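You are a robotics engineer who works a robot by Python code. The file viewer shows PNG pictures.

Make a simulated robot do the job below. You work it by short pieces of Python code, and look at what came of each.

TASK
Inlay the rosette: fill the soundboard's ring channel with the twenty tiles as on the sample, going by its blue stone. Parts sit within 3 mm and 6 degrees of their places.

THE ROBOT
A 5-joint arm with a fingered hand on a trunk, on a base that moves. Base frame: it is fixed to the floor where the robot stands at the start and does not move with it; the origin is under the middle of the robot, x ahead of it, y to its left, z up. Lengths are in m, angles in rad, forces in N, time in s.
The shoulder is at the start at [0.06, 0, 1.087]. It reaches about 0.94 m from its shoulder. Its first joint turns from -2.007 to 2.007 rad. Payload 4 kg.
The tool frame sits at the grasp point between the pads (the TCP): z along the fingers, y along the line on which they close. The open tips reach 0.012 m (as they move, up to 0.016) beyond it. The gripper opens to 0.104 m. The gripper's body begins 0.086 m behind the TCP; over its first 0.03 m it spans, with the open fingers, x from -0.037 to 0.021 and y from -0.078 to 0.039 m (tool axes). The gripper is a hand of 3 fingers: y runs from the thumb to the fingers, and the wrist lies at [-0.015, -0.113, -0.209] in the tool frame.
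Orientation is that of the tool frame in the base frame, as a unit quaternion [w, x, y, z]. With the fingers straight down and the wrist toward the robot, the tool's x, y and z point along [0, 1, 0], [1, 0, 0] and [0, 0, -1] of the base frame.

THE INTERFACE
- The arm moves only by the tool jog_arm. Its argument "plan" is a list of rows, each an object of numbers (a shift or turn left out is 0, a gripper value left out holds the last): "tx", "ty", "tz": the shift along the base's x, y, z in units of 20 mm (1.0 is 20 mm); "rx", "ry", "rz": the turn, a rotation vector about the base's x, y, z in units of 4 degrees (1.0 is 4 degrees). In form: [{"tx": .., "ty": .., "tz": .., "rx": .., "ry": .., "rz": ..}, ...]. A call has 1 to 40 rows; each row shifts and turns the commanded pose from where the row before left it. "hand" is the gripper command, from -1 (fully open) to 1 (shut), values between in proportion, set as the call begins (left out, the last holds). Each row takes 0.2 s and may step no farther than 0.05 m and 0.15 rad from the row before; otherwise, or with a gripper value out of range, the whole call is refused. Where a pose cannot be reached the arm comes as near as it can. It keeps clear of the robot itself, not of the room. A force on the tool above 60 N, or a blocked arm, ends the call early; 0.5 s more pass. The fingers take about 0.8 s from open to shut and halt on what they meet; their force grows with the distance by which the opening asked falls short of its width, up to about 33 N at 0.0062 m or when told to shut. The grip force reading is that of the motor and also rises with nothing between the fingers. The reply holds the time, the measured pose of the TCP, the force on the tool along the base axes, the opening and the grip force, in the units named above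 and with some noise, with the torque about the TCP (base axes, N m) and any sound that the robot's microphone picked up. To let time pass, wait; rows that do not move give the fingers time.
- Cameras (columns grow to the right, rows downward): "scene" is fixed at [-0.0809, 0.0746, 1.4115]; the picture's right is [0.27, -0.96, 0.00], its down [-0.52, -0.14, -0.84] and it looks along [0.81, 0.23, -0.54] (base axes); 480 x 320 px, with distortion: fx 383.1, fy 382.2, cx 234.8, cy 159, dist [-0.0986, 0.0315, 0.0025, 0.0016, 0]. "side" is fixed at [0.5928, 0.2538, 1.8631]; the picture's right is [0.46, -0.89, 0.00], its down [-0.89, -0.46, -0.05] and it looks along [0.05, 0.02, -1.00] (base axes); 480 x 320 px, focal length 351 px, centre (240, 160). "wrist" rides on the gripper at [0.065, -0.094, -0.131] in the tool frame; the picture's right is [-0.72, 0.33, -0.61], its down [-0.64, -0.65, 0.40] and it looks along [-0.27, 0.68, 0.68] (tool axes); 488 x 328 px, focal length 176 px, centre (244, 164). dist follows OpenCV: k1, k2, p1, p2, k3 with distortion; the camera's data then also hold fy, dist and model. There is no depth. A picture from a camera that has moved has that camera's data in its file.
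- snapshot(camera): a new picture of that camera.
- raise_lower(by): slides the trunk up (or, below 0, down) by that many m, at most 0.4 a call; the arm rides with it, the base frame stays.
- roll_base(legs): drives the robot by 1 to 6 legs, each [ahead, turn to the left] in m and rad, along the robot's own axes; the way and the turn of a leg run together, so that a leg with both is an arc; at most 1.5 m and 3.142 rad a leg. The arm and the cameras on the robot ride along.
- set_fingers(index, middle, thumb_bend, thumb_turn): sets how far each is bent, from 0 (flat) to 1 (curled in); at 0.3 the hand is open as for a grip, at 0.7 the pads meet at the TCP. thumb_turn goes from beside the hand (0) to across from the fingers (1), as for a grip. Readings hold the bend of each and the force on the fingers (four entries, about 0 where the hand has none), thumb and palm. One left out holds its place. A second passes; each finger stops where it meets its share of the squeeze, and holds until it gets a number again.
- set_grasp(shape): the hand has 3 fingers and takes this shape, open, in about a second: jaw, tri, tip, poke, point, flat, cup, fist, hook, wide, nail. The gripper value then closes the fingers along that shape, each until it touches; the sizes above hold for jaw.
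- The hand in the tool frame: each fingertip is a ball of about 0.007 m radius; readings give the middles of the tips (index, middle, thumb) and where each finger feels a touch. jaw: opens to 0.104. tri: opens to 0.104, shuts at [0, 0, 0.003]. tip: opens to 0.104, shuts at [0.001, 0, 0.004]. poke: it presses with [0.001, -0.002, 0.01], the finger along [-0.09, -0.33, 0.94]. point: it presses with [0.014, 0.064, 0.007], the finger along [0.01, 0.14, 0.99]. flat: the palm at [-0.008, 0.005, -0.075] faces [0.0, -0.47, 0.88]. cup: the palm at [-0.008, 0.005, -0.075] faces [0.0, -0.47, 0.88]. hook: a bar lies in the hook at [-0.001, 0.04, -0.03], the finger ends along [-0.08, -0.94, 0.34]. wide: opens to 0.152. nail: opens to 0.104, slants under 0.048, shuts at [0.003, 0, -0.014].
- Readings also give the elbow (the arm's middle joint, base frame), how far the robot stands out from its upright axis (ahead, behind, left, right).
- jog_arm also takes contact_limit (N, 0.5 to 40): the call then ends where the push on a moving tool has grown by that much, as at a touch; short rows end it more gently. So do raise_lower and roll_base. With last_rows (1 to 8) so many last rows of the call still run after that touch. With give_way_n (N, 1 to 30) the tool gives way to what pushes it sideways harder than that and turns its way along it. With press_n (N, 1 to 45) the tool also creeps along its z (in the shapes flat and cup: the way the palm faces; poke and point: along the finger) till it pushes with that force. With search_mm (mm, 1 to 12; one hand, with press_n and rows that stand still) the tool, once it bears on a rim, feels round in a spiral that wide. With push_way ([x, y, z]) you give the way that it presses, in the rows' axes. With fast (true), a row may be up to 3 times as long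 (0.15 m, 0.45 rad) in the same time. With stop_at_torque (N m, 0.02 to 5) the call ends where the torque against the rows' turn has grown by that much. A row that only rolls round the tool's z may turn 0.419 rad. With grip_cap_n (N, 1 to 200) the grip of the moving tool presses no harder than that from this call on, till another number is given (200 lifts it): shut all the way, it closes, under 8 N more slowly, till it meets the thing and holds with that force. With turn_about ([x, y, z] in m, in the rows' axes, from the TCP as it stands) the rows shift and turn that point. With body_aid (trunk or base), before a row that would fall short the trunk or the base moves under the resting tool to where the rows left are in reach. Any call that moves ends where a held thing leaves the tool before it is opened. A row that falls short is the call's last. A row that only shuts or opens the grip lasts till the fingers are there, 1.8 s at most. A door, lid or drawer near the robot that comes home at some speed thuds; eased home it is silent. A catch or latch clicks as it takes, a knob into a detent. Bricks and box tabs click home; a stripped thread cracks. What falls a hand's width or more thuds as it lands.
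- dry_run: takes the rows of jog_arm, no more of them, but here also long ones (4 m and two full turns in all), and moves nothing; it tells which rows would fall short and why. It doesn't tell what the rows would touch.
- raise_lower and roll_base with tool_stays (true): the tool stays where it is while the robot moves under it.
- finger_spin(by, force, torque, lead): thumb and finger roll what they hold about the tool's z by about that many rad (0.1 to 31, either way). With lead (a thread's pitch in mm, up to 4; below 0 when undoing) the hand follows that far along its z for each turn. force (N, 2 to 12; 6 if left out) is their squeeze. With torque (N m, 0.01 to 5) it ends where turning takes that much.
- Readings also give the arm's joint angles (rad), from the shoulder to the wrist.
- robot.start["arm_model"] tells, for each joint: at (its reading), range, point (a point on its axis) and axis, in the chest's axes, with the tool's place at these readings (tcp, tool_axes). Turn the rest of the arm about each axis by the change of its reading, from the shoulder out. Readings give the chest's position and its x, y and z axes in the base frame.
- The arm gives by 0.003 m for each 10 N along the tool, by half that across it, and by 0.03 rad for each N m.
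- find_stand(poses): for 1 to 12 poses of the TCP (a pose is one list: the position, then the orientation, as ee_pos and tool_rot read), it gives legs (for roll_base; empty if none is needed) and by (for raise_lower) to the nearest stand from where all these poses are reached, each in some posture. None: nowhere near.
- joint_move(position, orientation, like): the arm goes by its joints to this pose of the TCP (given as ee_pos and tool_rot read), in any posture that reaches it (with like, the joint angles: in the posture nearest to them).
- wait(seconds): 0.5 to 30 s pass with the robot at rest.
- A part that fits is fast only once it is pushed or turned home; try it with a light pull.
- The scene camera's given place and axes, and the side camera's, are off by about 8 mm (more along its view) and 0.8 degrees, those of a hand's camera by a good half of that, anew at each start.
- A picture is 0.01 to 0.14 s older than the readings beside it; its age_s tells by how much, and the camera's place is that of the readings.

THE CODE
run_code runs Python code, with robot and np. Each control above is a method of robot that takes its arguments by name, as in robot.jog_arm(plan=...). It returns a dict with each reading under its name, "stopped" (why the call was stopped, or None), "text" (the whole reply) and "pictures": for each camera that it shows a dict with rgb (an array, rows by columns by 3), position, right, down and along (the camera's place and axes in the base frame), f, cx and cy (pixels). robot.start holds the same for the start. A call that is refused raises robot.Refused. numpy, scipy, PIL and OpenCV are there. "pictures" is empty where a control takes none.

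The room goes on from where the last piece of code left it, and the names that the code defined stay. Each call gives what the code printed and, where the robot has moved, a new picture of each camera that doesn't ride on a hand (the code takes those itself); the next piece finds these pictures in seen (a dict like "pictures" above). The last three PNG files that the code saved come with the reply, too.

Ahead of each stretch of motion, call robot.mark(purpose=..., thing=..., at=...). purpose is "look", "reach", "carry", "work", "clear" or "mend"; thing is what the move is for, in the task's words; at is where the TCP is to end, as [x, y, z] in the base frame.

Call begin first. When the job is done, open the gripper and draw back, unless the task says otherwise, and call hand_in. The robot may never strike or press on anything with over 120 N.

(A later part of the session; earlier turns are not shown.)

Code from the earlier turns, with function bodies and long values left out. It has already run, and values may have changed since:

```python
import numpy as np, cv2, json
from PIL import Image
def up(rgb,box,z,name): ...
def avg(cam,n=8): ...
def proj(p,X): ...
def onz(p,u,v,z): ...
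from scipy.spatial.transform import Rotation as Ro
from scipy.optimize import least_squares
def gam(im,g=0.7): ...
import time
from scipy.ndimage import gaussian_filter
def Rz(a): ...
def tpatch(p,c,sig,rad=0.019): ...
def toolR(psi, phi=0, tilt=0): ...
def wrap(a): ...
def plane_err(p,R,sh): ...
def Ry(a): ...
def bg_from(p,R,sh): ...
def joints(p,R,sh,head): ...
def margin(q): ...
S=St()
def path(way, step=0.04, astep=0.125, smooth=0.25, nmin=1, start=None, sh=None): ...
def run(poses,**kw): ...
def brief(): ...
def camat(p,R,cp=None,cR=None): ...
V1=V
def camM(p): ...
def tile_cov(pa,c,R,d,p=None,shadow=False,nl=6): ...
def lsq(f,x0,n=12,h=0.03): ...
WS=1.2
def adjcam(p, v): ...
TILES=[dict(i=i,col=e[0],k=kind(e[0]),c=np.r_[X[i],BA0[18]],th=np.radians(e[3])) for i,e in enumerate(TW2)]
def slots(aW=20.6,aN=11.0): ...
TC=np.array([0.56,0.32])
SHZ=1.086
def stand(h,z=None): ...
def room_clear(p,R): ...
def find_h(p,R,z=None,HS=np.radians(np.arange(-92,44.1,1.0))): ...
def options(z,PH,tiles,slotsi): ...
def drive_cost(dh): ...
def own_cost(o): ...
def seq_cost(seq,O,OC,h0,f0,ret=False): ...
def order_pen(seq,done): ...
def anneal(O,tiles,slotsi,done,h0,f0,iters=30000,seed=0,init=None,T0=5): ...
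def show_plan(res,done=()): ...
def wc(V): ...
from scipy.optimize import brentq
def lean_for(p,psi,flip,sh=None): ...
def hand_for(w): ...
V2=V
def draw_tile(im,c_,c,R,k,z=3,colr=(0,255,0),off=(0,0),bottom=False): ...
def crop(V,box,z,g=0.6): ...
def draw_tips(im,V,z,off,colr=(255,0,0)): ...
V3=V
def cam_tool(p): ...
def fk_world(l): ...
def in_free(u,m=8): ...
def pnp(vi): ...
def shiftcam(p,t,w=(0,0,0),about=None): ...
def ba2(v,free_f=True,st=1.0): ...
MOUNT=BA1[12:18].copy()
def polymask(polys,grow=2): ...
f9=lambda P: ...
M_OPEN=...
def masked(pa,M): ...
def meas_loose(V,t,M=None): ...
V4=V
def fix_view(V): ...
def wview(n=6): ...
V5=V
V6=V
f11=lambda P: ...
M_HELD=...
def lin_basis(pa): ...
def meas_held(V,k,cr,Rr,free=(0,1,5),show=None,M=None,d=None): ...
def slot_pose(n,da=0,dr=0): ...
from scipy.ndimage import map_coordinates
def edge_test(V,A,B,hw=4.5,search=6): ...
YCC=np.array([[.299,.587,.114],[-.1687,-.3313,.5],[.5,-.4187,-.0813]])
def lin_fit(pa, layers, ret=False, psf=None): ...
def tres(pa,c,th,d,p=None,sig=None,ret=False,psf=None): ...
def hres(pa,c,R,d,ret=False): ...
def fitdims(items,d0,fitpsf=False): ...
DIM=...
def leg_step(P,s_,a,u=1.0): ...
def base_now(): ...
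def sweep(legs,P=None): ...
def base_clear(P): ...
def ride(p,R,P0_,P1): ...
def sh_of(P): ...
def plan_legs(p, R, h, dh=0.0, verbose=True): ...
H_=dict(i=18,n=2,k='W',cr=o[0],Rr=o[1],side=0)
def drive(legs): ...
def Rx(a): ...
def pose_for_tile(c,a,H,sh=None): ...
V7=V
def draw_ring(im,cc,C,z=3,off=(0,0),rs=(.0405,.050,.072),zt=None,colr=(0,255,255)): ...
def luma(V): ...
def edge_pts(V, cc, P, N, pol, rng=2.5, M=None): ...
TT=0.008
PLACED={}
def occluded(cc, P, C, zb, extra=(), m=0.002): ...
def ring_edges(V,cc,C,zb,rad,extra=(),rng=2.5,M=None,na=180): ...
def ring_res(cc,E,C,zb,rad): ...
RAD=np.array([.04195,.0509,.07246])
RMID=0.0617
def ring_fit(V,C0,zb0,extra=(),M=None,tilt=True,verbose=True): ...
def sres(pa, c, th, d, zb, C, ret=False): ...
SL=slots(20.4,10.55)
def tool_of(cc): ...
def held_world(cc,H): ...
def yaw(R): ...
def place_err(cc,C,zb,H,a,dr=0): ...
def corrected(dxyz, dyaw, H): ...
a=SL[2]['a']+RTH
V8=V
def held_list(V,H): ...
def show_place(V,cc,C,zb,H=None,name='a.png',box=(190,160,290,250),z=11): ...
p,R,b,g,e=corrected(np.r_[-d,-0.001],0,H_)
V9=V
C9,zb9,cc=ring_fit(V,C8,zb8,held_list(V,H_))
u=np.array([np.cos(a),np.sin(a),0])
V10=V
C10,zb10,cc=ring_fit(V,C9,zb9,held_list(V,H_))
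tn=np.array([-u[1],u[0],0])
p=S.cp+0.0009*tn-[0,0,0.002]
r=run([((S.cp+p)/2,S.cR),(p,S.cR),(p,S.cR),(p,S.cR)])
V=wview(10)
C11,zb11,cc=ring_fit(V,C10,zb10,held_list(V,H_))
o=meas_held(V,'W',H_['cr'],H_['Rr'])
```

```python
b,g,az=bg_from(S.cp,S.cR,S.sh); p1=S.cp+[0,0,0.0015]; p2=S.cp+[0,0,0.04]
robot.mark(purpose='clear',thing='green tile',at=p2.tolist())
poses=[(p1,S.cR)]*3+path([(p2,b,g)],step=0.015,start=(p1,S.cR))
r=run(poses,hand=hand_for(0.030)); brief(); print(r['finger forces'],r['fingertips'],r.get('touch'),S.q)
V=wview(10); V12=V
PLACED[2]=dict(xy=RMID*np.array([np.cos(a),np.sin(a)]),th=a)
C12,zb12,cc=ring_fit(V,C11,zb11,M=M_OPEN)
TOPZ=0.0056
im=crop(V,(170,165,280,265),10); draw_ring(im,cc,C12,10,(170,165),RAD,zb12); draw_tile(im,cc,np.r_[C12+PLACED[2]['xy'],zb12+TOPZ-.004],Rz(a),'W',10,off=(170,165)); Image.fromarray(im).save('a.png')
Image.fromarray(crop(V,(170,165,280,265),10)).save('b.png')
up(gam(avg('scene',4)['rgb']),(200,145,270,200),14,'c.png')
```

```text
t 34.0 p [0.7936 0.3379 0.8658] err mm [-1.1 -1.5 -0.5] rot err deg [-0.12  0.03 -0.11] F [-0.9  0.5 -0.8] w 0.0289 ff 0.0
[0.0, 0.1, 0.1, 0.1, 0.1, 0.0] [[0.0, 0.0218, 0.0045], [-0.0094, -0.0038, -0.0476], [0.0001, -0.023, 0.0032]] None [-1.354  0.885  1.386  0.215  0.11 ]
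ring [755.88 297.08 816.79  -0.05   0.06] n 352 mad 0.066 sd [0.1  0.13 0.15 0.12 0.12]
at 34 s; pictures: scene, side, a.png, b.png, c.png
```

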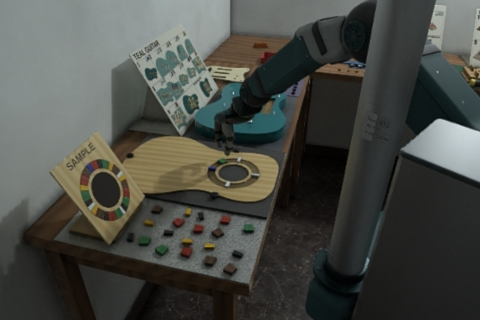

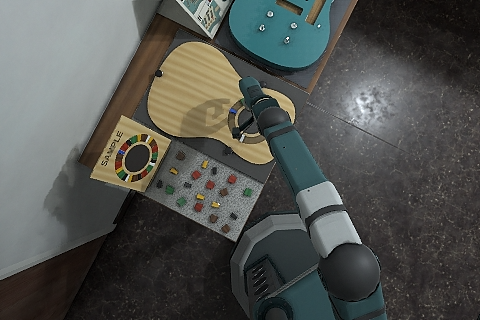

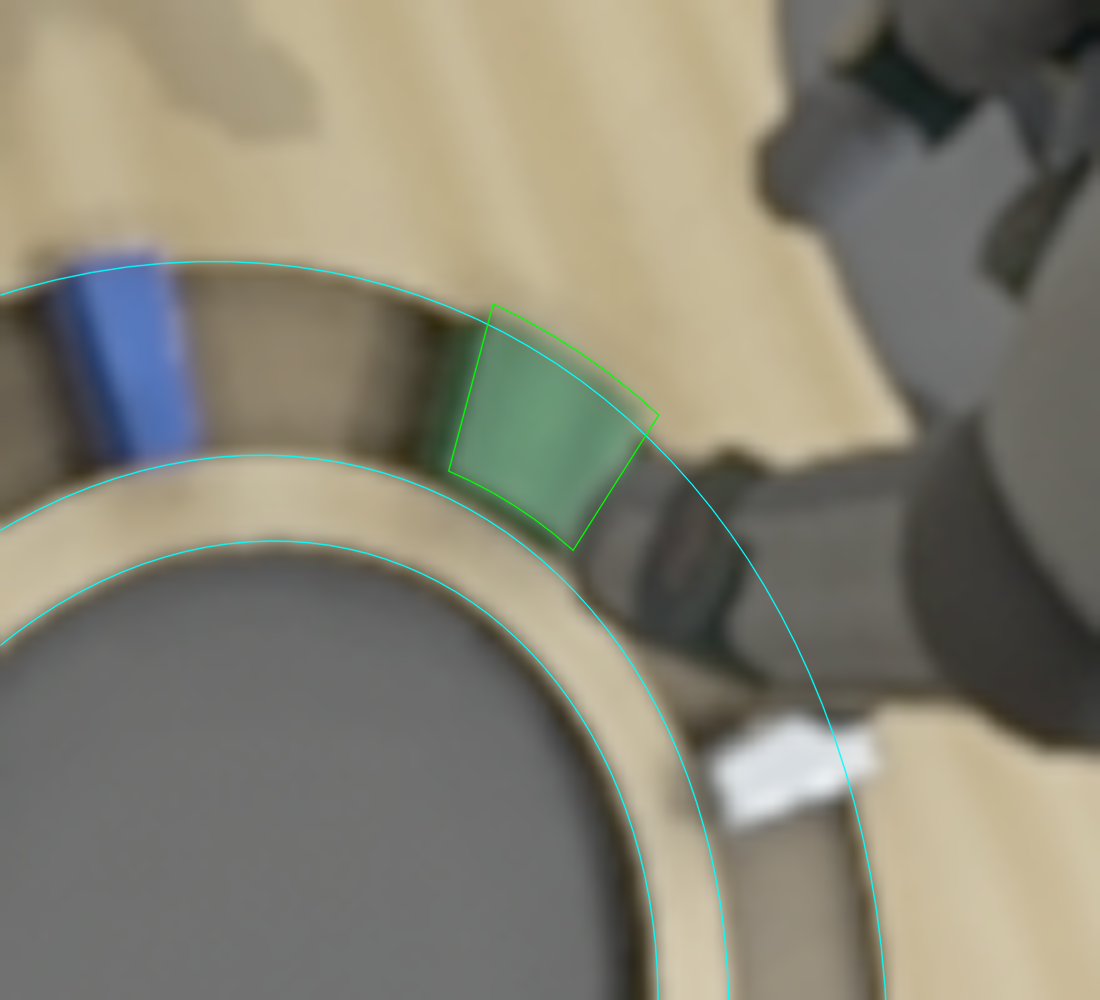

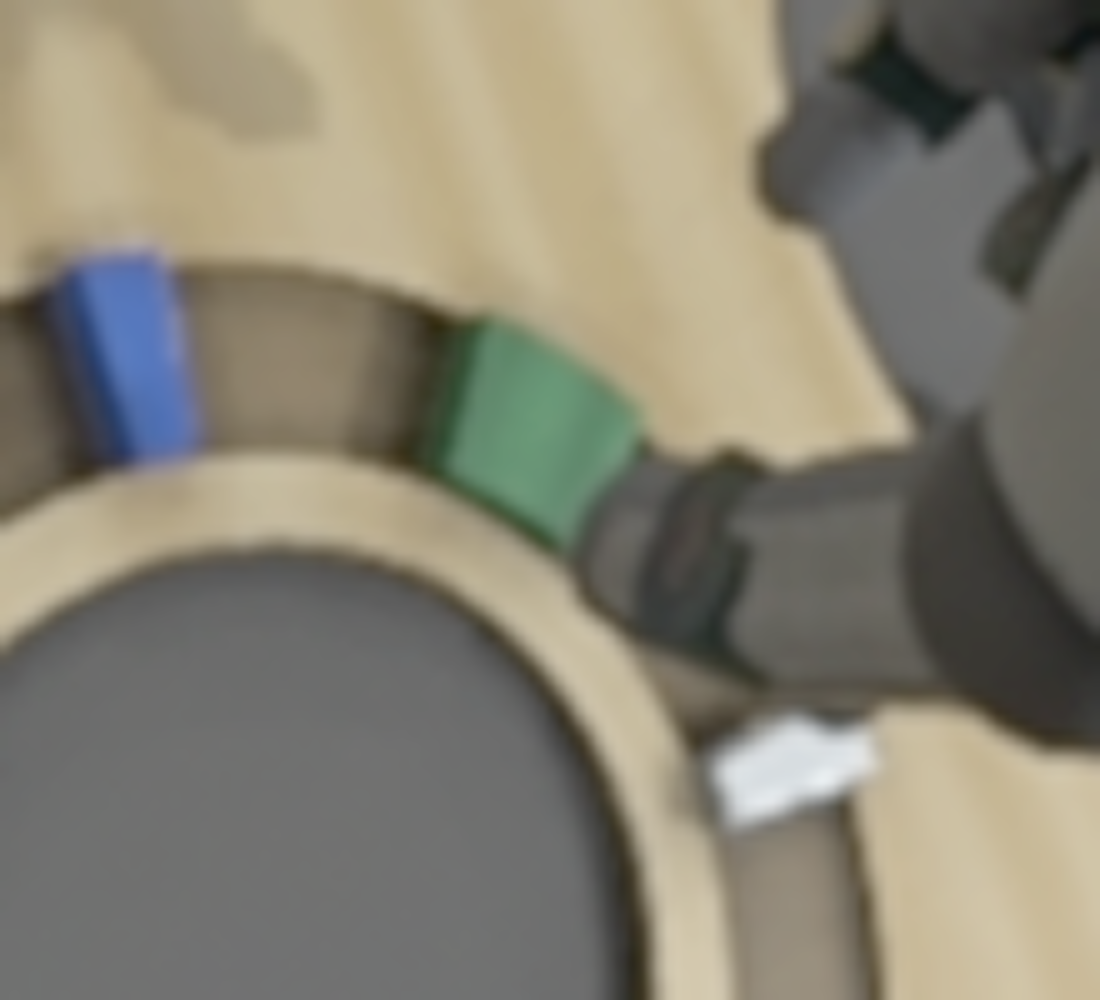

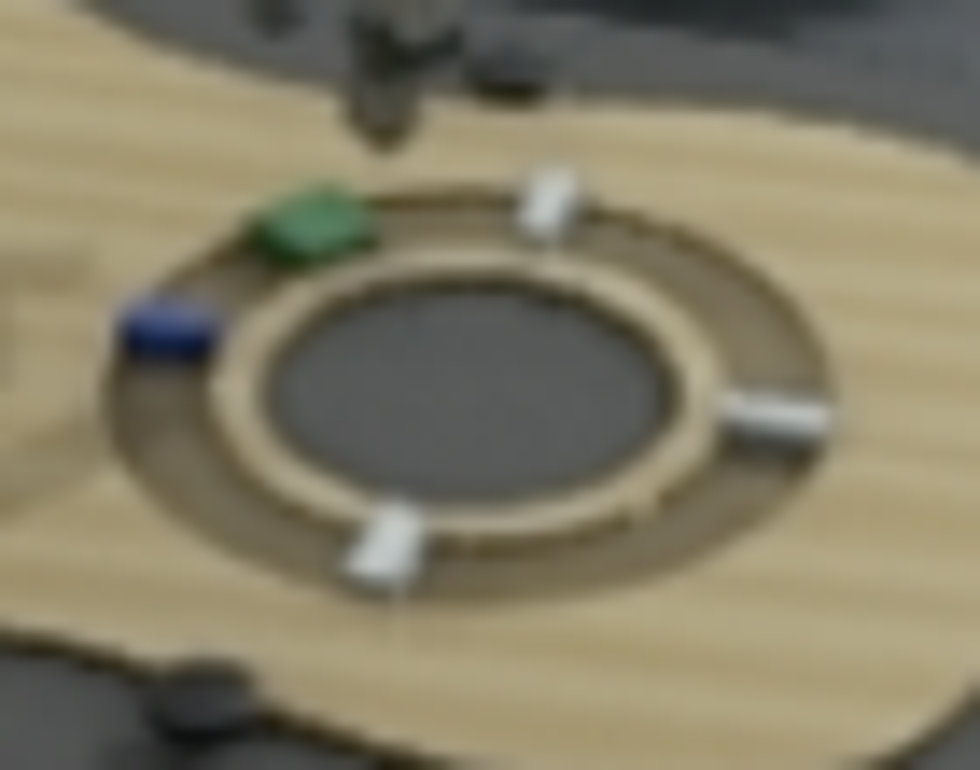

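```python
def sres2(pa,c,R,d,zb,C,others=(),ret=False):
    # a piece in the channel; the part under the board's top shows only through the channel's mouth
    sil,top=tile_cov(pa,c,R,d); u,v=lin_basis(pa)
    if not hasattr(pa,'bgl'):
        D=pa.D@camM(pa.p).T; o=pa.p['position']; P=o[:2]+D[...,:2]*((zb-o[2])/D[...,2])[...,None]; r_=np.linalg.norm(P-C,axis=-1)
        pa.bgl=np.clip(.5-(np.abs(r_-(RAD[1]+RAD[2])/2)-(RAD[2]-RAD[1])/2)/0.0004,0,1)
        pa.oth=[]
        for c2,R2,d2 in others:
            s2,t2=tile_cov(pa,c2,R2,d2); h2=max(c2[2]+d2[3]/2-zb,1e-4)
            up2=tile_cov(pa,c2+[0,0,d2[3]/2-h2/2],R2,np.r_[d2[:3],h2],nl=4)[0]
            pa.oth.append((t2,(s2-t2)*np.maximum(pa.bgl,up2),np.linalg.norm(c2-o)<np.linalg.norm(c-o)))
    ch=pa.bgl; h=max(c[2]+d[3]/2-zb,1e-4); side=(sil-top)*np.maximum(ch,tile_cov(pa,c+R[:,2]*(d[3]/2-h/2),R,np.r_[d[:3],h],nl=4)[0])
    L=[]; rem=1.0
    for t2,s2,front in pa.oth:
        if front: L+=[(t2*rem,[1,u*.3,v*.3]),(s2*rem,[1])]; rem=rem*(1-t2-s2)
    L+=[(top*rem,[1,u,v]),(side*rem,[1,.3*u,.3*v])]; rem=rem*(1-top-side)
    for t2,s2,front in pa.oth:
        if not front: L+=[(t2*rem,[1,u*.3,v*.3]),(s2*rem,[1])]; rem=rem*(1-t2-s2)
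    return lin_fit(pa,L+[(rem*ch,[1,u,v]),(rem*(1-ch),[1,u,v])],ret)
def laid_pose(C,zb,a,v,top):
    # v: radial, tangential (mm), yaw (0.1 rad), top height change (mm), tilt about tangent (0.1 rad)
    aa=a+v[1]/1e3/RMID; R=Rz(aa+v[2]/10)@Ry(-v[4]/10)
    return np.r_[C+(RMID+v[0]/1e3)*np.array([np.cos(aa),np.sin(aa)]),zb+top+v[3]/1e3-TT/2],R
def fit_laid(V,cc,C,zb,a,k,free,M,top,others=(),v0=None,show=None,d=None):
    v0=np.zeros(5) if v0 is None else np.array(v0,float); c,R=laid_pose(C,zb,a,v0,top); d=DIM[k] if d is None else d
    pa=tpatch(cc,c,WS,rad=0.021); pa.wt=pa.down(tile_cov(pa,c,R,d+[.004,0,.004,.003])[0],.5).ravel(); masked(pa,M)
    def un(x): v=v0.copy(); v[list(free)]+=x; return v
    x,cst,H,r=lsq(lambda x:sres2(pa,*laid_pose(C,zb,a,un(x),top),d,zb,C,others),np.zeros(len(free)),n=15)
    if show:
        m,_=sres2(pa,*laid_pose(C,zb,a,un(x),top),d,zb,C,others,True); w=pa.wt.reshape(m.shape[:2])[...,None]
        Image.fromarray(gam(cv2.resize(np.clip(np.hstack([pa.im,m*(w>.3),128+3*(pa.im-m)*w]),0,255).astype(np.uint8),None,fx=10,fy=10,interpolation=cv2.INTER_CUBIC))).save(show)
    return un(x),cst
for psf in (dict(sl=1.0,a=0,s2=1.3,sc=1.3),dict(sl=0.65,a=0.2,s2=1.3,sc=0.9)):
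    PSF=psf
    for free in [(1,2,3),(0,1,2,3),(0,1,2),(0,1,2,3,4)]:
        print(free,*fit_laid(V12,cc,C12,zb12,a,'W',free,M_OPEN,0.0056,show='a.png' if free==(0,1,2,3) else None))
print(V12['f32'][200:216,213:222].round().astype(int)@YCC.T[:,2].round(2))
```

```text
(1, 2, 3) [ 0.     -0.076  -0.0086 -1.2758  0.    ] 3255.605928890482
(0, 1, 2, 3) [ 1.7275 -1.0308  0.1695 -4.1788  0.    ] 3138.5027219495796
(0, 1, 2) [-0.566   0.3082 -0.0276  0.      0.    ] 3476.8576287213364
(0, 1, 2, 3, 4) [ 1.123  -0.7364  0.125  -3.1689 -0.2159] 3127.880672975792
(1, 2, 3) [ 0.     -0.1459  0.0515 -1.2019  0.    ] 4355.639167281672
(0, 1, 2, 3) [ 3.3408 -1.9278  0.3602 -6.8254  0.    ] 4040.6059949468154
(0, 1, 2) [-0.5616  0.226  -0.0262  0.      0.    ] 4580.501507272094
(0, 1, 2, 3, 4) [ 1.556  -1.017   0.2001 -3.8156 -0.3705] 3992.676173128297
[[  0.8   -1.12  -3.38  -7.06 -11.66 -15.34 -17.18 -17.6  -17.52]
 [  0.38  -1.54  -4.3   -7.98 -12.16 -15.84 -17.18 -17.6  -18.52]
 [ -0.12  -1.96  -5.22  -9.4  -13.58 -16.26 -17.68 -18.02 -19.02]
 [ -0.62  -2.96  -6.64 -10.32 -14.   -16.26 -17.68 -18.52 -19.36]
 [ -1.12  -3.88  -7.56 -11.32 -14.5  -17.18 -18.1  -18.94 -19.94]
 [ -1.54  -4.8   -8.56 -12.16 -15.42 -17.68 -18.1  -19.02 -20.28]
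 [ -2.46  -5.3   -9.48 -13.58 -15.92 -17.68 -18.6  -19.44 -20.28]
 [ -2.96  -6.64 -10.82 -14.08 -17.26 -18.1  -18.52 -19.36 -20.28]
 [ -3.46  -7.14 -11.32 -15.42 -17.68 -18.52 -18.94 -19.86 -20.7 ]
 [ -4.88  -8.56 -12.66 -15.84 -17.68 -19.02 -19.44 -20.28 -20.7 ]
 [ -4.8   -9.48 -13.58 -16.26 -18.18 -19.02 -19.86 -20.28 -20.28]
 [ -4.22  -8.4  -12.66 -16.34 -18.1  -18.94 -19.86 -20.36 -20.78]
 [ -1.56  -5.9  -10.16 -13.92 -16.68 -18.52 -19.36 -20.28 -20.28]
 [  2.68  -1.4   -5.24  -9.58 -13.34 -15.68 -18.02 -18.94 -19.78]
 [  6.5    3.84   0.34  -3.16  -7.08 -10.5  -13.34 -16.1  -17.94]
 [  8.74   7.08   5.42   2.84  -0.66  -3.66  -7.66 -11.42 -14.76]]
at 34 s; pictures: a.png
```

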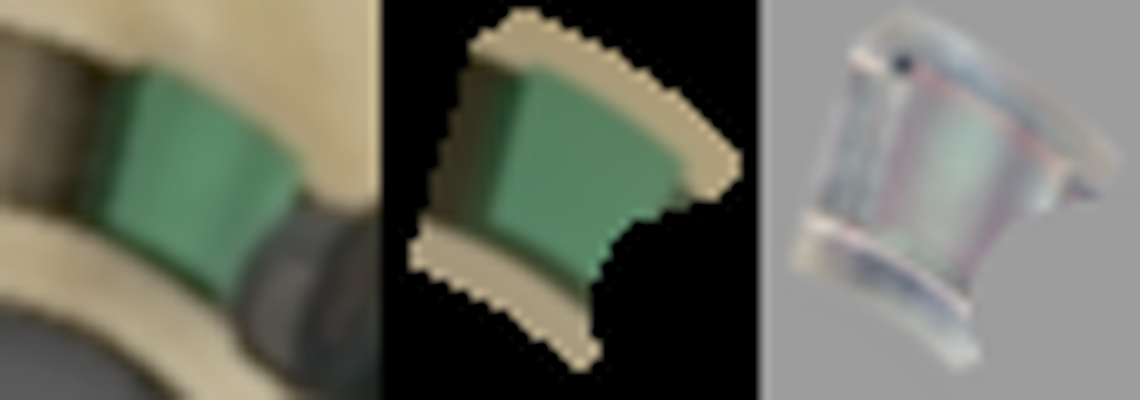

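```python
PSF=dict(sl=0.9,a=0.0,s2=1.3,sc=1.45); TOPZ=0.0047
v,cst=fit_laid(V12,cc,C12,zb12,a,'W',(0,1,2),M_OPEN,TOPZ); print(v)
aa=a+v[1]/1e3/RMID; PLACED[2]=dict(xy=RMID*np.array([np.cos(aa),np.sin(aa)]),th=aa,a=aa,i=18)
CR=np.array([0.7556,0.2973]); ZB=0.8178; RC=np.r_[CR,ZB+0.001]
for t in TILES: t['c'][2]=0.8090
LEFT=[i for i in range(20) if i!=18]
def h_now(): d=S.ch[:2]-TC; return np.arctan2(d[0],-d[1])
def flipped(): return float(abs(S.q[4])>1.8)
def replan(seeds=(0,1,2),iters=25000,init=None,PH=np.radians(np.arange(-24,24.1,3)),T0=5):
    free=[n for n in range(20) if n not in PLACED]
    O=options(SHZ,PH,LEFT,free)
    rs=[anneal(O,LEFT,free,list(PLACED),h_now(),flipped(),iters=iters,seed=s_,init=init,T0=T0) for s_ in seeds]; print([round(r[0],1) for r in rs])
    res=min(rs,key=lambda r:r[0]); show_plan(res,list(PLACED)); return res
t0=time.time(); PLAN=replan(seeds=(0,1,2,3)); print(time.time()-t0)
```

```text
[-0.1575  0.0179 -0.0094  0.      0.    ]
[np.float64(114.7), np.float64(112.1), np.float64(115.8), np.float64(116.1)]
cost 112.09998661521722 pen 0
tile  2 B   85 -> slot 19 ( 104) side 0 lean  -12  h  -30   ->   12  
tile  9 Y   96 -> slot  5 ( 351) side 0 lean   12  h   10   ->  -81  
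tile  0 K  196 -> slot 15 ( 171) side 1 lean   12  h  -80 t ->  -84  
tile  7 Y  186 -> slot 14 ( 189) side 1 lean    6  h  -84   ->  -70  
tile 19 G  193 -> slot 10 ( 256) side 1 lean    0  h  -70   ->    2  
tile  1 Y   86 -> slot  3 (  30) side 0 lean    9  h    1   ->  -36  
tile 15 R   89 -> slot 18 ( 124) side 0 lean  -24  h  -33   ->   16  
tile  5 K  100 -> slot  9 ( 279) side 0 lean    9  h   14   ->   29f 
tile 14 B   51 -> slot 13 ( 205) side 1 lean   24  h  -23f  ->  -25  
tile  3 G   95 -> slot  8 ( 295) side 0 lean   -9  h  -25   ->   27f 
tile  8 R  270 -> slot  7 ( 315) side 0 lean   -9  h  -30f  ->   44f 
tile 17 K   76 -> slot 12 ( 220) side 1 lean    9  h  -20f  ->  -25  
tile  6 R  248 -> slot 11 ( 236) side 1 lean    3  h  -26   ->  -16  
tile 16 B   62 -> slot  6 ( 335) side 0 lean   21  h  -18   ->  -87  
tile 12 B    3 -> slot  4 (  14) side 0 lean    0  h  -86   ->  -73  
tile 11 K   28 -> slot  1 (  60) side 0 lean   -3  h  -71   ->  -20  
tile 10 R   95 -> slot  0 (  76) side 0 lean  -12  h  -20   ->  -18  
tile 13 Y  101 -> slot 17 ( 140) side 0 lean  -12  h  -19   ->   42  
tile  4 G  157 -> slot 16 ( 155) side 0 lean  -24  h   25   ->   42  
85.44721722602844
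at 34 s; pictures: none, as the robot has not moved
```

```python
ZMAT=0.8050
GX,GY=np.meshgrid(np.arange(0.416,0.598,0.0008),np.arange(0.182,0.476,0.0008)); GP=np.c_[GX.ravel(),GY.ravel(),np.full(GX.size,ZMAT)]
M_ANY=cv2.erode((M_OPEN*M_HELD*polymask([[(205,235),(215,270),(255,270),(260,200),(270,150),(240,160),(222,190)]])).astype(np.float32),np.ones((3,3)))
def mat_mask(cc,tiles,M):
    m=(M>.9).astype(np.uint8)
    for i in tiles:
        t=TILES[i]; a_=np.linspace(0,2*np.pi,12,endpoint=False); o=np.c_[np.cos(a_)*.018,np.sin(a_)*(.017 if t['k']=='W' else .011),0*a_]@Rz(t['th']).T+t['c']
        P=np.vstack([o+[0,0,.005],o-[0,0,.004],o+[-.006,.002,-.004]])
        if ((P-cc['position'])@cc['along']).min()<0.02: continue
        cv2.fillConvexPoly(m,cv2.convexHull(np.round(proj(cc,P)).astype(np.int32)),0)
    m[:3]=0;m[-3:]=0;m[:,:3]=0;m[:,-3:]=0
    return m.astype(np.float32)
def ortho(V,cc,m):
    u=proj(cc,GP).astype(np.float32).reshape(*GX.shape,2)-.5; z=((GP-cc['position'])@cc['along']).reshape(GX.shape)
    w=cv2.remap(m,u[...,0],u[...,1],cv2.INTER_LINEAR,borderValue=0)*(z>0.03); w=(w>.99).astype(np.float32)
    L=np.log(cv2.remap(luma(V).astype(np.float32),u[...,0],u[...,1],cv2.INTER_CUBIC,borderMode=cv2.BORDER_REPLICATE).clip(5,None))
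    return L,w
def band(L,w,s1=0.9,s2=3.0):
    g=lambda s_:cv2.GaussianBlur(L*w,(0,0),s_)/(cv2.GaussianBlur(w,(0,0),s_)+1e-4)
    return np.clip(g(s1)-g(s2),-.08,.08)
def mat_fit(V,tiles,M=None,verbose=True):
    cc0=wc(V); m=mat_mask(cc0,tiles,M_ANY if M is None else M); cam=lambda v:shiftcam(cc0,v[:3],v[3:]/3,about=V['tp'])
    L,w=ortho(V,cc0,m); B=band(L,w)*w; best=(-9,0,0)
    for dx in range(-7,8):
        for dy in range(-7,8):
            w2=np.roll(w,(dy,dx),(0,1))*MATW; b2=np.roll(B,(dy,dx),(0,1))*w2; c=(b2*MATB).sum()/np.sqrt((b2*b2).sum()*(MATB*MATB*w2).sum()+1e-12)
            if c>best[0]: best=(c,dx,dy)
    v=np.array([best[1]*.8,best[2]*.8,0,0,0,0.])
    for s1,s2 in ((1.6,4.0),(0.9,3.0)):
        w=cv2.erode(ortho(V,cam(v),m)[1],np.ones((3,3)))*MATW; sel=w>0; ref=band(MATL,w,s1,s2)[sel]
        def f(v):
            b=band(ortho(V,cam(v),m)[0],w,s1,s2)[sel]; r=(b*ref.std()/b.std()-ref)/ref.std()/3
            return np.r_[r,v[3:]/0.6]
        v,cst,H,r=lsq(f,v,n=12,h=0.05)
    ncc=1-(r[:-3]*3).var()/2
    if verbose: print('mat: shift',v[:3].round(2),'turn',(v[3:]/3).round(2),'ncc %.2f n %d'%(ncc,sel.sum()))
    return cam(v),ncc
allT=list(range(20)); noG=LEFT
cc=wc(V2); L,w=ortho(V2,cc,mat_mask(cc,allT,M_ANY)); MATL=band(L,w,0.3,8.0); MATW=w; MATB=band(MATL,w)*w
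fits={}
for nm,V_,tl,M in [('V1',V1,allT,M_ANY),('V3',V3,allT,M_ANY),('V4',V4,allT,M_ANY),('V5',V5,allT,M_ANY),('V6',V6,noG,M_ANY)]:
    fits[nm]=(V_,mat_fit(V_,tl,M)[0],tl); print(nm,tool_of(fits[nm][1])[0],V_['tp'])
```

```text
mat: shift [0.37 0.99 2.4 ] turn [-0.14 -0.08 -0.14] ncc 0.83 n 27649
V1 [0.5355 0.2232 0.8967] [0.5351 0.2222 0.8943]
mat: shift [-0.41  1.04  0.79] turn [ 0.01 -0.07 -0.09] ncc 0.85 n 24970
V3 [0.5179 0.2232 0.8272] [0.5183 0.2222 0.8264]
mat: shift [-0.61  0.24  0.07] turn [-0.01 -0.04 -0.08] ncc 0.85 n 24441
V4 [0.5145 0.22   0.8167] [0.5151 0.2198 0.8167]
mat: shift [-1.09  0.32  0.99] turn [ 0.02 -0.09  0.04] ncc 0.85 n 23826
V5 [0.5145 0.2202 0.8173] [0.5156 0.2199 0.8163]
mat: shift [-1.01  0.63  1.49] turn [-0.03 -0.05 -0.15] ncc 0.87 n 27410
V6 [0.5132 0.2201 0.8675] [0.5142 0.2194 0.866 ]
at 34 s; pictures: none, as the robot has not moved
```

```python
acc=np.zeros(GX.shape,np.float32);wt=np.zeros(GX.shape,np.float32)
for V_,cc_,tl,k in [(V2,wc(V2),allT,1.)]+[(*fits[n],k) for n,k in (('V1',.3),('V3',1.),('V5',.6),('V6',.6))]:
    L,w=ortho(V_,cc_,mat_mask(cc_,tl,M_ANY)); acc+=k*band(L,w,0.3,8.0)*w; wt+=k*w
MATW=(wt>0).astype(np.float32); MATL=acc/(wt+1e-6); MATB=band(MATL,MATW)*MATW
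def meas_loose(V,t,M=None,cc=None):
    cc=wc(V) if cc is None else cc; c=t['c'].copy(); pa=masked(tpatch(cc,c,WS,rad=0.018),M_OPEN if M is None else M)
    x,cost,H,r=lsq(lambda v:tres(pa,c+[v[0]/1e3,v[1]/1e3,0],t['th']+v[2]/10,DIM[t['k']]),[0,0,0])
    return c+[x[0]/1e3,x[1]/1e3,0],t['th']+x[2]/10
for i in LEFT:
    o=[meas_loose(V_,TILES[i],M_OPEN*M_HELD,cc_) for V_,cc_ in ((V2,wc(V2)),fits['V1'][:2],fits['V6'][:2])]
    cs=np.array([x[0] for x in o]);ts=np.array([x[1] for x in o]); TILES[i]['c']=np.median(cs,0);TILES[i]['th']=np.median(ts)
    print(i,TILES[i]['col'],TILES[i]['c'][:2],np.degrees(ts).round(1),(cs.std(0)[:2]*1e3).round(1))
ZG=0.8180; TIPC=np.array([-0.0015,0.0020,0.0038])
def grasp_pose(c,th,side,flip,dz=0,sh=None):
    # TCP pose that puts the point between the tips over the tile's middle, at the height of its top edge
    sh=S.sh if sh is None else sh
    def P(ph):
        R=toolR(th+side*np.pi,ph); return np.r_[c[:2],ZG-TIPC[2]+dz+0.0008*min(abs(ph)/.25,1)]-R@TIPC,R
    ph=brentq(lambda ph:plane_err(*P(ph),sh),-.9,.9); p,R=P(ph); b,g,_=bg_from(p,R,sh); assert (abs(g)>1.8)==bool(flip)
    return p,R,b,g,ph
def check(poses,name=''):
    rc=min(room_clear(*x) for x in poses); mg=min(margin(joints(*x,S.sh,S.head)) for x in poses); print(name,'rows',len(poses),'room %.3f joint margin %.2f'%(rc,mg)); assert rc>0.008 and mg>0.005
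t=TILES[2]; S.cp=(V12['tp']+V12['ee'])/2
p,R,b,g,ph=grasp_pose(t['c'],t['th'],0,0,dz=0.028); print(p,np.degrees(ph))
poses=path([(np.array([p[0]+0.03,p[1]-0.02,0.868]),b,g),(p,b,g)],smooth=0.35); check(poses)
robot.mark(purpose='reach',thing='brown tile',at=p.tolist())
r=run(poses); brief()
V=wview(8); cc,ncc=mat_fit(V,LEFT); c,th=meas_loose(V,t,cc=cc); print(c-t['c'],np.degrees(th),tool_of(cc)[0],S.cp)
def show_pick(V,cc,t,c,th,name='a.png'):
    im=crop(V,(0,0,488,328),2)
    for i in LEFT: draw_tile(im,cc,TILES[i]['c'],Rz(TILES[i]['th']),TILES[i]['k'],2)
    im2=crop(V,(195,165,277,247),8); draw_tile(im2,cc,c,Rz(th),t['k'],8,off=(195,165))
    Image.fromarray(np.hstack([im[:,:700],im2])).save(name)
show_pick(V,cc,t,c,th)
```

```text
0 K [0.4595 0.4591] [194.3 197.1 194.9] [0.1 0.1]
1 Y [0.5145 0.4387] [86.8 87.  87.5] [0.  0.1]
2 B [0.565  0.4412] [85.9 85.7 85.7] [0.1 0.1]
3 G [0.4568 0.4224] [97.3 95.7 97.6] [0.  0.1]
4 G [0.4427 0.375 ] [155.8 155.9 155.8] [0.1 0.1]
5 K [0.4961 0.3818] [102.1 100.6 101.5] [0.1 0.1]
6 R [0.5356 0.3729] [247.3 246.9 247.2] [0.1 0.1]
7 Y [0.5771 0.3638] [189.6 186.6 189.9] [0.3 0.1]
8 R [0.4515 0.3212] [270.1 270.7 270.5] [0.1 0.1]
9 Y [0.482  0.3302] [97.4 95.9 97.7] [0.2 0. ]
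10 R [0.5282 0.32  ] [94.8 94.7 94.4] [0.1 0.1]
11 K [0.572  0.3285] [28.5 28.4 27.8] [0.2 0. ]
12 B [0.4408 0.2646] [3.7 2.9 3. ] [0.3 0.3]
13 Y [0.4811 0.2777] [101.1  99.4 100.4] [0.  0.1]
14 B [0.5274 0.2723] [52.9 51.4 52.5] [0.1 0. ]
15 R [0.5745 0.2681] [87.5 88.2 86.8] [0.2 0. ]
16 B [0.4307 0.2165] [63.6 65.1 63.9] [0.1 0. ]
17 K [0.4755 0.2122] [78.3 75.6 79.1] [0.2 0.1]
19 G [0.5609 0.2076] [195.8 191.3 197.1] [3.4 0.1]
[0.5626 0.4394 0.8463] -11.948954174988275
 rows 8 room 0.032 joint margin 0.21
t 36.0 p [0.5642 0.4408 0.8484] err mm [1.6 1.4 2.1] rot err deg [-0.32  0.24 -0.27] F [ 0.   0.5 -0.1] w 0.0289 ff 0.0
mat: shift [ 1.61 -0.26 -0.96] turn [-0.16  0.01  0.02] ncc 0.87 n 14065
[ 0.0001 -0.0001  0.    ] 84.98583906798494 [0.5669 0.4415 0.8486] [0.5626 0.4394 0.8463]
at 36 s; pictures: scene, side, a.png
```

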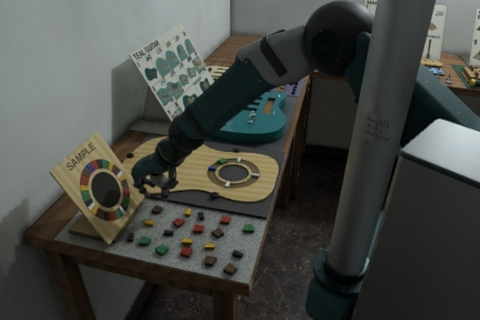

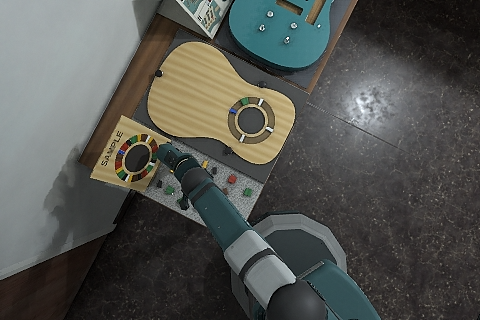

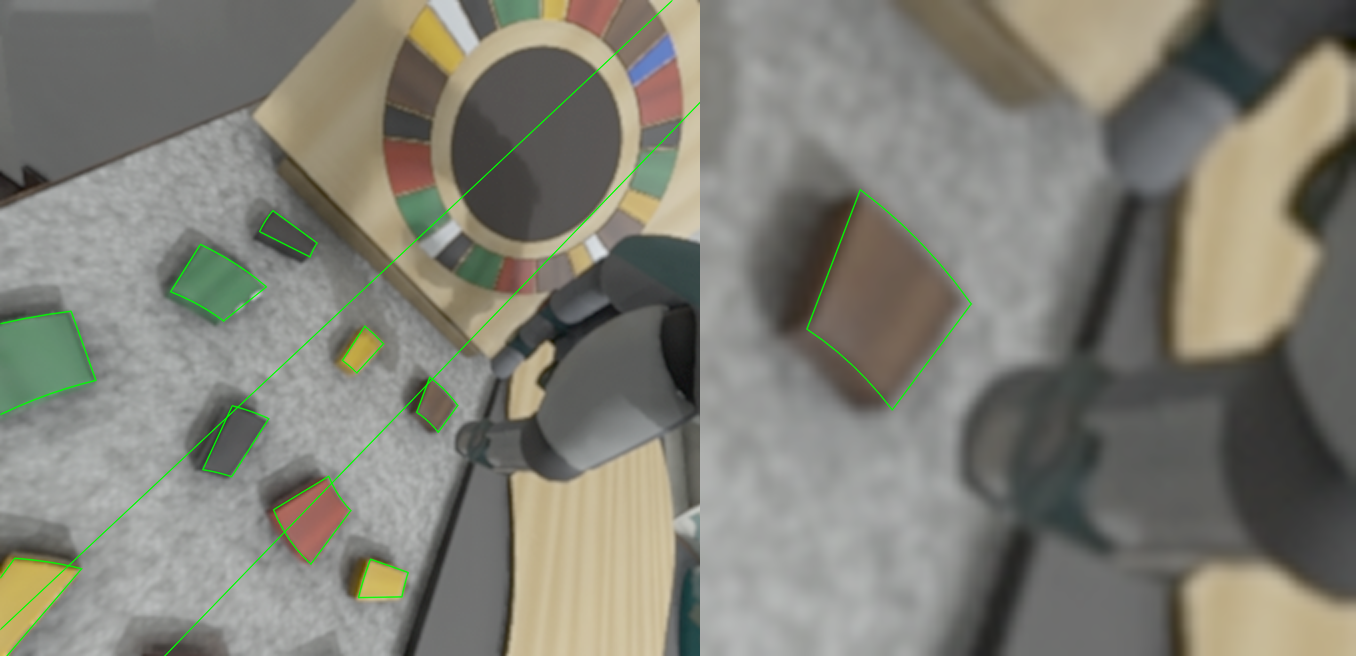

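```python
V13=V; cc13=cc
c_t=camat(np.zeros(3),np.eye(3)); c_t=adjcam(c_t,MOUNT)
def circ_fit(V,c0,r0,angs):
    c=np.array(c0,float);r_=r0;Y=luma(V)
    for it in range(3):
        P=[]
        for a_ in np.radians(angs):
            n=np.array([np.cos(a_),np.sin(a_)]); ds=np.arange(r_-2.5,r_+2.5,.1); Q=c+ds[:,None]*n
            g=gaussian_filter(np.gradient(map_coordinates(Y,[Q[:,1]-.5,Q[:,0]-.5],order=3)),3); P.append(Q[g.argmax()])
        P=np.array(P); r=least_squares(lambda v:np.r_[np.linalg.norm(P-v[:2],axis=1)-v[2],(v[2]-r0)*.5],np.r_[c,r_],loss='soft_l1',f_scale=.2); c=r.x[:2];r_=r.x[2]
    return c,r_
for nm,V_,c0,r0,angs,z in [('index',V13,(251.9,182.9),5.7,range(50,230,10),.0045),('index',V2,(252.3,180.7),5.7,range(50,230,10),.0039),('thumb',V13,(235.5,220),7,range(110,250,10),.0032),('thumb',V2,(233.5,233),7,range(110,200,10),.0028),('thumb held',V6,(238,214.5),7,range(110,215,10),.003)]:
    c_,r_=circ_fit(V_,c0,r0,angs); X_=onz(c_t,*c_,z); print(nm,c_.round(2),round(r_,2),X_*1e3,'r mm',r_*((X_-c_t['position'])@c_t['along'])/175.6*1e3)
# the sample, unrolled
O_=np.array([0.507,0.535,0.904]); ex=np.array([1.,0,0]); ey=np.array([0,.506,.862])
def splane(v):
    Q=Ro.from_rotvec([v[3],0,v[4]]).as_matrix(); return O_+v[:3],Q@ex,Q@ey
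def spts(v,r_,a_):
    o,e1,e2=splane(v); return o+r_[...,None]*(np.cos(a_)[...,None]*e1+np.sin(a_)[...,None]*e2)
hole=np.array([(455,150),(462,105),(490,65),(545,45),(595,65),(622,120),(612,190),(575,232),(530,243),(480,215)])/2
outer=np.array([(384,130),(395,55),(400,205),(440,258),(500,290),(683,95),(668,175),(668,15)])/2
aa=np.linspace(0,2*np.pi,720)
def f(v):
    return np.r_[[np.min(np.linalg.norm(proj(cc13,spts(v,np.full(720,r_),aa))-q,axis=1)) for r_,Q in((.042,hole),(.072,outer)) for q in Q],v[3:]*30]
r=least_squares(f,np.zeros(5),x_scale=.01); print(r.x,r.cost)
A_,R__=np.meshgrid(np.radians(np.arange(100,-260,-.2)),np.arange(.078,.036,-.0002)); u=proj(cc13,spts(r.x,R__,A_).reshape(-1,3)).reshape(*A_.shape,2).astype(np.float32)-.5
un=cv2.remap(V13['f32'],u[...,0],u[...,1],cv2.INTER_CUBIC).clip(0,255).astype(np.uint8); un=gam(un).copy()
for sl in SL:
    for sg in(-1,1):
        x=int(round((100-np.degrees(sl['a'])+sg*(10.2 if sl['k']=='W' else 5.27))/.2))%1800; cv2.line(un,(x,0),(x,35),(0,0,255),1)
Image.fromarray(np.vstack([un[:,:900],un[:,900:]])).resize((1530,714)).save('a.png')
```

```text
index [250.96 184.63] 7.06 [-3.4177 23.454   4.5   ] r mm 7.583541164357501
index [252.1  180.38] 6.04 [-2.4239 28.6961  3.9   ] r mm 6.584891454118868
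thumb [236.18 220.83] 9.06 [ -2.7376 -21.8331   3.2   ] r mm 8.068233029117179
thumb [233.1  235.21] 7.04 [ -4.9856 -34.3955   2.8   ] r mm 5.934887148746936
thumb held [237.29 214.91] 6.94 [ -1.3939 -16.5687   3.    ] r mm 6.3067359456943635
[-0.0015 -0.0043 -0.006  -0.0024  0.037 ] 13.009250227931004
at 36 s; pictures: a.png
```

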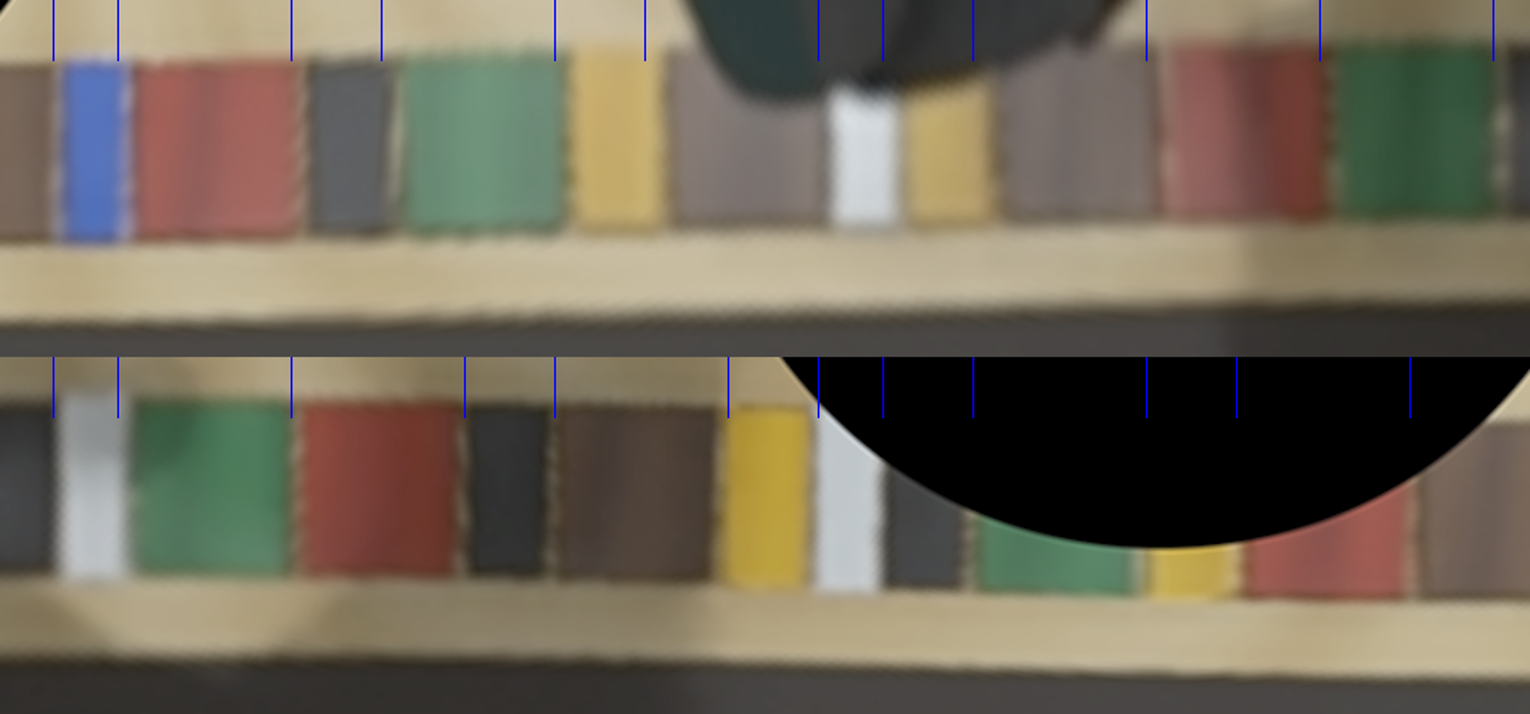

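```python
SL=slots(19.8,11.2); DIM['W']=np.array([.0104,np.radians(9.9),.0103,.008]); DIM['N']=np.array([.0104,np.radians(5.6),.0055,.008])
TIPC=np.array([-0.0018,0.003,0.0038]); NAME=dict(K='black',Y='yellow',B='brown',G='green',R='red')
def descend_and_grip(t,c,th,cc,side,flip):
    pa_,Ra=tool_of(cc); dyaw=wrap(th+side*np.pi-np.arctan2(Ra[1,1],Ra[0,1])); off=S.cp-pa_
    psi_c=np.arctan2(S.cR[1,1],S.cR[0,1])+dyaw
    p,R,b,g,ph=grasp_pose(c,psi_c,0,flip); p=p+off
    top=np.r_[p[:2],p[2]+0.014]
    poses=path([(top,b,g),(p,b,g)],step=0.012,smooth=0.3); check(poses,'down')
    robot.mark(purpose='reach',thing=NAME[t['col']]+' tile',at=p.tolist())
    r=run(poses); print('at tile: lean %.1f'%np.degrees(ph),'F',S.F,r['finger forces'],r.get('touch'))
    return p,b,g
p,b,g=descend_and_grip(t,c,th,cc13,0,0)
V=wview(6); cc,ncc=mat_fit(V,LEFT); pa_,Ra=tool_of(cc); print('tile in tool',Ra.T@(c-pa_)*1e3,'z',pa_[2]); Vg=V;ccg=cc
show_pick(V,cc,t,c,th)
```

```text
down rows 4 room 0.020 joint margin 0.20
at tile: lean -11.6 F [0.  0.  0.4] [0.0, 0.1, 0.0, 0.0, 0.0, 0.0] None
mat: shift [ 0.45 -1.    0.33] turn [-0.05 -0.04  0.  ] ncc 0.86 n 10950
tile in tool [-2.6316  3.7813  9.3809] z 0.8176754487804548
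at 37 s; pictures: scene, side, a.png
```

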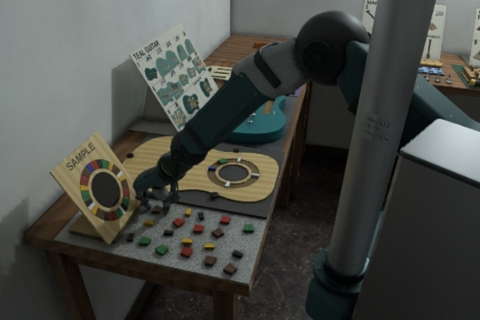

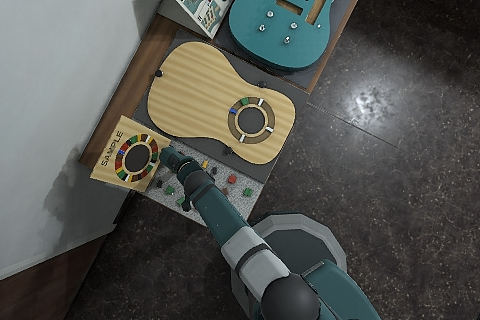

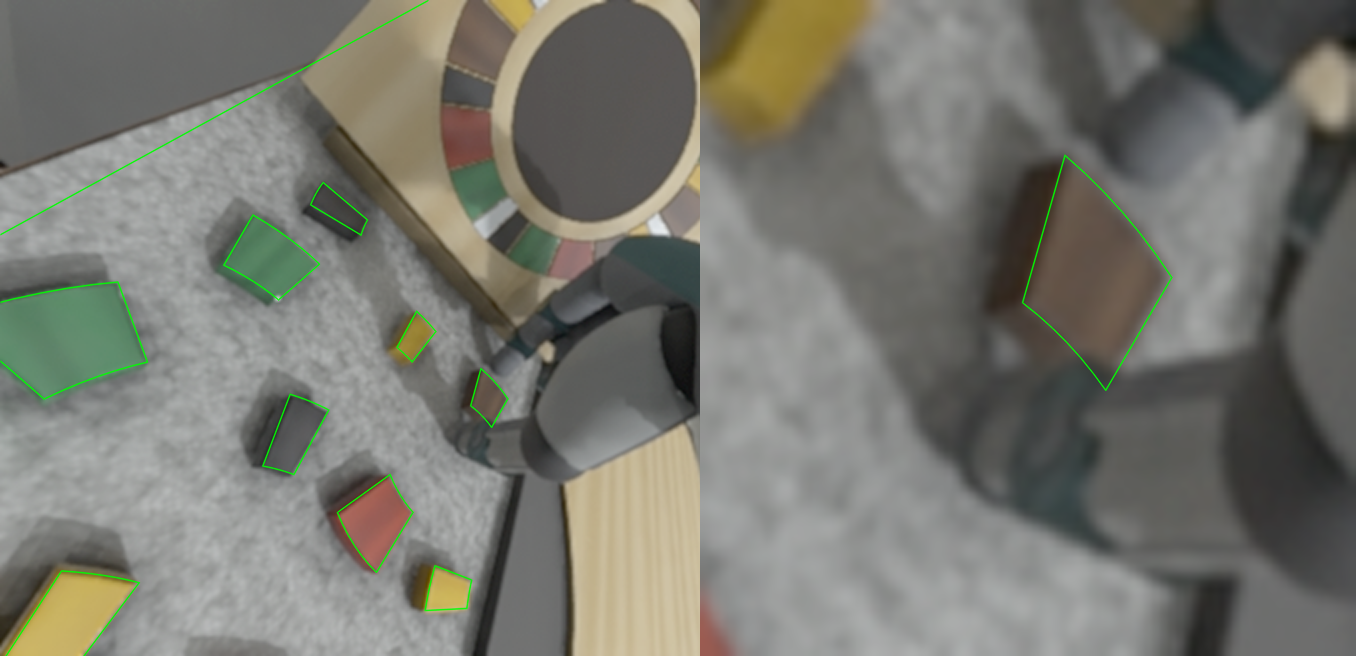

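```python
def grip_and_lift(t,b,g,lift=0.05,to=None):
    nm=NAME[t['col']]+' tile'
    r=run([(S.cp,S.cR)]*2,hand=1,grip_cap_n=5); print('gripped',r['finger forces'],r['fingertips'],r.get('touch'),S.F)
    top=S.cp+[0,0,lift]
    way=[(top,b,g)] if to is None else [(S.cp+[0,0,lift*.7],b,g),(np.r_[to,top[2]],b,g)]
    poses=path(way,step=0.016 if to is None else 0.022); check(poses,'lift')
    robot.mark(purpose='carry',thing=nm,at=poses[-1][0].tolist())
    r=run(poses); print('lifted',r['finger forces'],r['fingertips'],r.get('touch'))
    return r
def grad_img(V):
    Y=cv2.GaussianBlur(np.log(luma(V).astype(np.float32)+15),(0,0),.8); return cv2.Sobel(Y,cv2.CV_32F,1,0),cv2.Sobel(Y,cv2.CV_32F,0,1)
def finger_shift(V,ref,box):
    # sub-pixel shift of a finger's edges against the reference grasp
    x0,y0,x1,y1=box; G=grad_img(V);Gr=grad_img(ref); A=np.stack([g[y0:y1,x0:x1] for g in Gr]); nA=A/np.sqrt(np.hypot(*A)+.05)
    def sc_(d):
        B=np.stack([cv2.getRectSubPix(g,(x1-x0,y1-y0),((x0+x1-1)/2+d[0],(y0+y1-1)/2+d[1])) for g in G]); nB=B/np.sqrt(np.hypot(*B)+.05)
        return (nA*nB).sum()/np.sqrt((nA*nA).sum()*(nB*nB).sum())
    best=max((sc_((dx,dy)),dx,dy) for dx in np.arange(-3,3.1,.5) for dy in np.arange(-4,4.1,.5))
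    best=max((sc_((best[1]+dx,best[2]+dy)),best[1]+dx,best[2]+dy) for dx in np.arange(-.4,.41,.1) for dy in np.arange(-.4,.41,.1))
    return np.round(best,2)
def show_held(V,H,name='a.png'):
    im=crop(V,(210,165,275,230),11); im2=im.copy(); draw_tile(im2,wc(V),V['tp']+V['tR']@H['cr'],V['tR']@H['Rr'],H['k'],11,off=(210,165),bottom=True)
    Image.fromarray(np.hstack([im,im2])).save(name)
r=grip_and_lift(t,b,g,to=np.array([0.567,0.425])); LEFT.remove(2)
V=wview(10); V14=V
cr=Ra.T@(c-pa_); Rr=Ra.T@Rz(th)
o=meas_held(V,'W',cr,Rr); print(cr*1e3,o[0]*1e3,o[2],o[3])
H_=dict(i=2,n=19,k='W',cr=o[0],Rr=o[1],side=0,col='B')
for V_ in (V7,V8,V9,V10,V14): print('index',finger_shift(V_,V6,(243,170,264,188)),'thumb',finger_shift(V_,V6,(228,206,252,228)))
show_held(V,H_)
```

```text
gripped [4.6, 0.1, 0.1, 0.0, 3.7, 0.1] [[0.0013, 0.0085, 0.0032], [-0.0091, -0.0034, -0.0525], [-0.0009, -0.0108, 0.0024]] [[0.0012, 0.0093, 0.0089], None, [-0.003, -0.0116, 0.0095]] [-0.5  0.6  4.8]
lift rows 4 room 0.025 joint margin 0.20
lifted [1.4, 0.0, 0.1, 0.1, 1.4, 0.0] [[0.0013, 0.0085, 0.0032], [-0.0082, -0.0022, -0.0573], [-0.0002, -0.0096, 0.0028]] [[0.0004, 0.0094, 0.0108], None, [0.0006, -0.0119, 0.0107]]
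[-2.6316  3.7813  9.3809] [-0.8207  1.4222  9.0192] [-2.3732  1.8266 -0.8996] [0.2002 0.2229 0.2221]
index [ 0.75 -0.   -0.4 ] thumb [ 0.87 -0.2  -0.1 ]
index [ 0.7 -0.  -0.6] thumb [ 0.57 -0.1  -0.1 ]
index [ 0.68 -0.   -0.7 ] thumb [ 0.53 -1.   -0.6 ]
index [ 0.68  0.1  -0.8 ] thumb [ 0.55 -0.   -0.4 ]
index [ 0.37 -1.    3.2 ] thumb [ 0.44  2.5  -4.4 ]
at 40 s; pictures: scene, side, a.png
```

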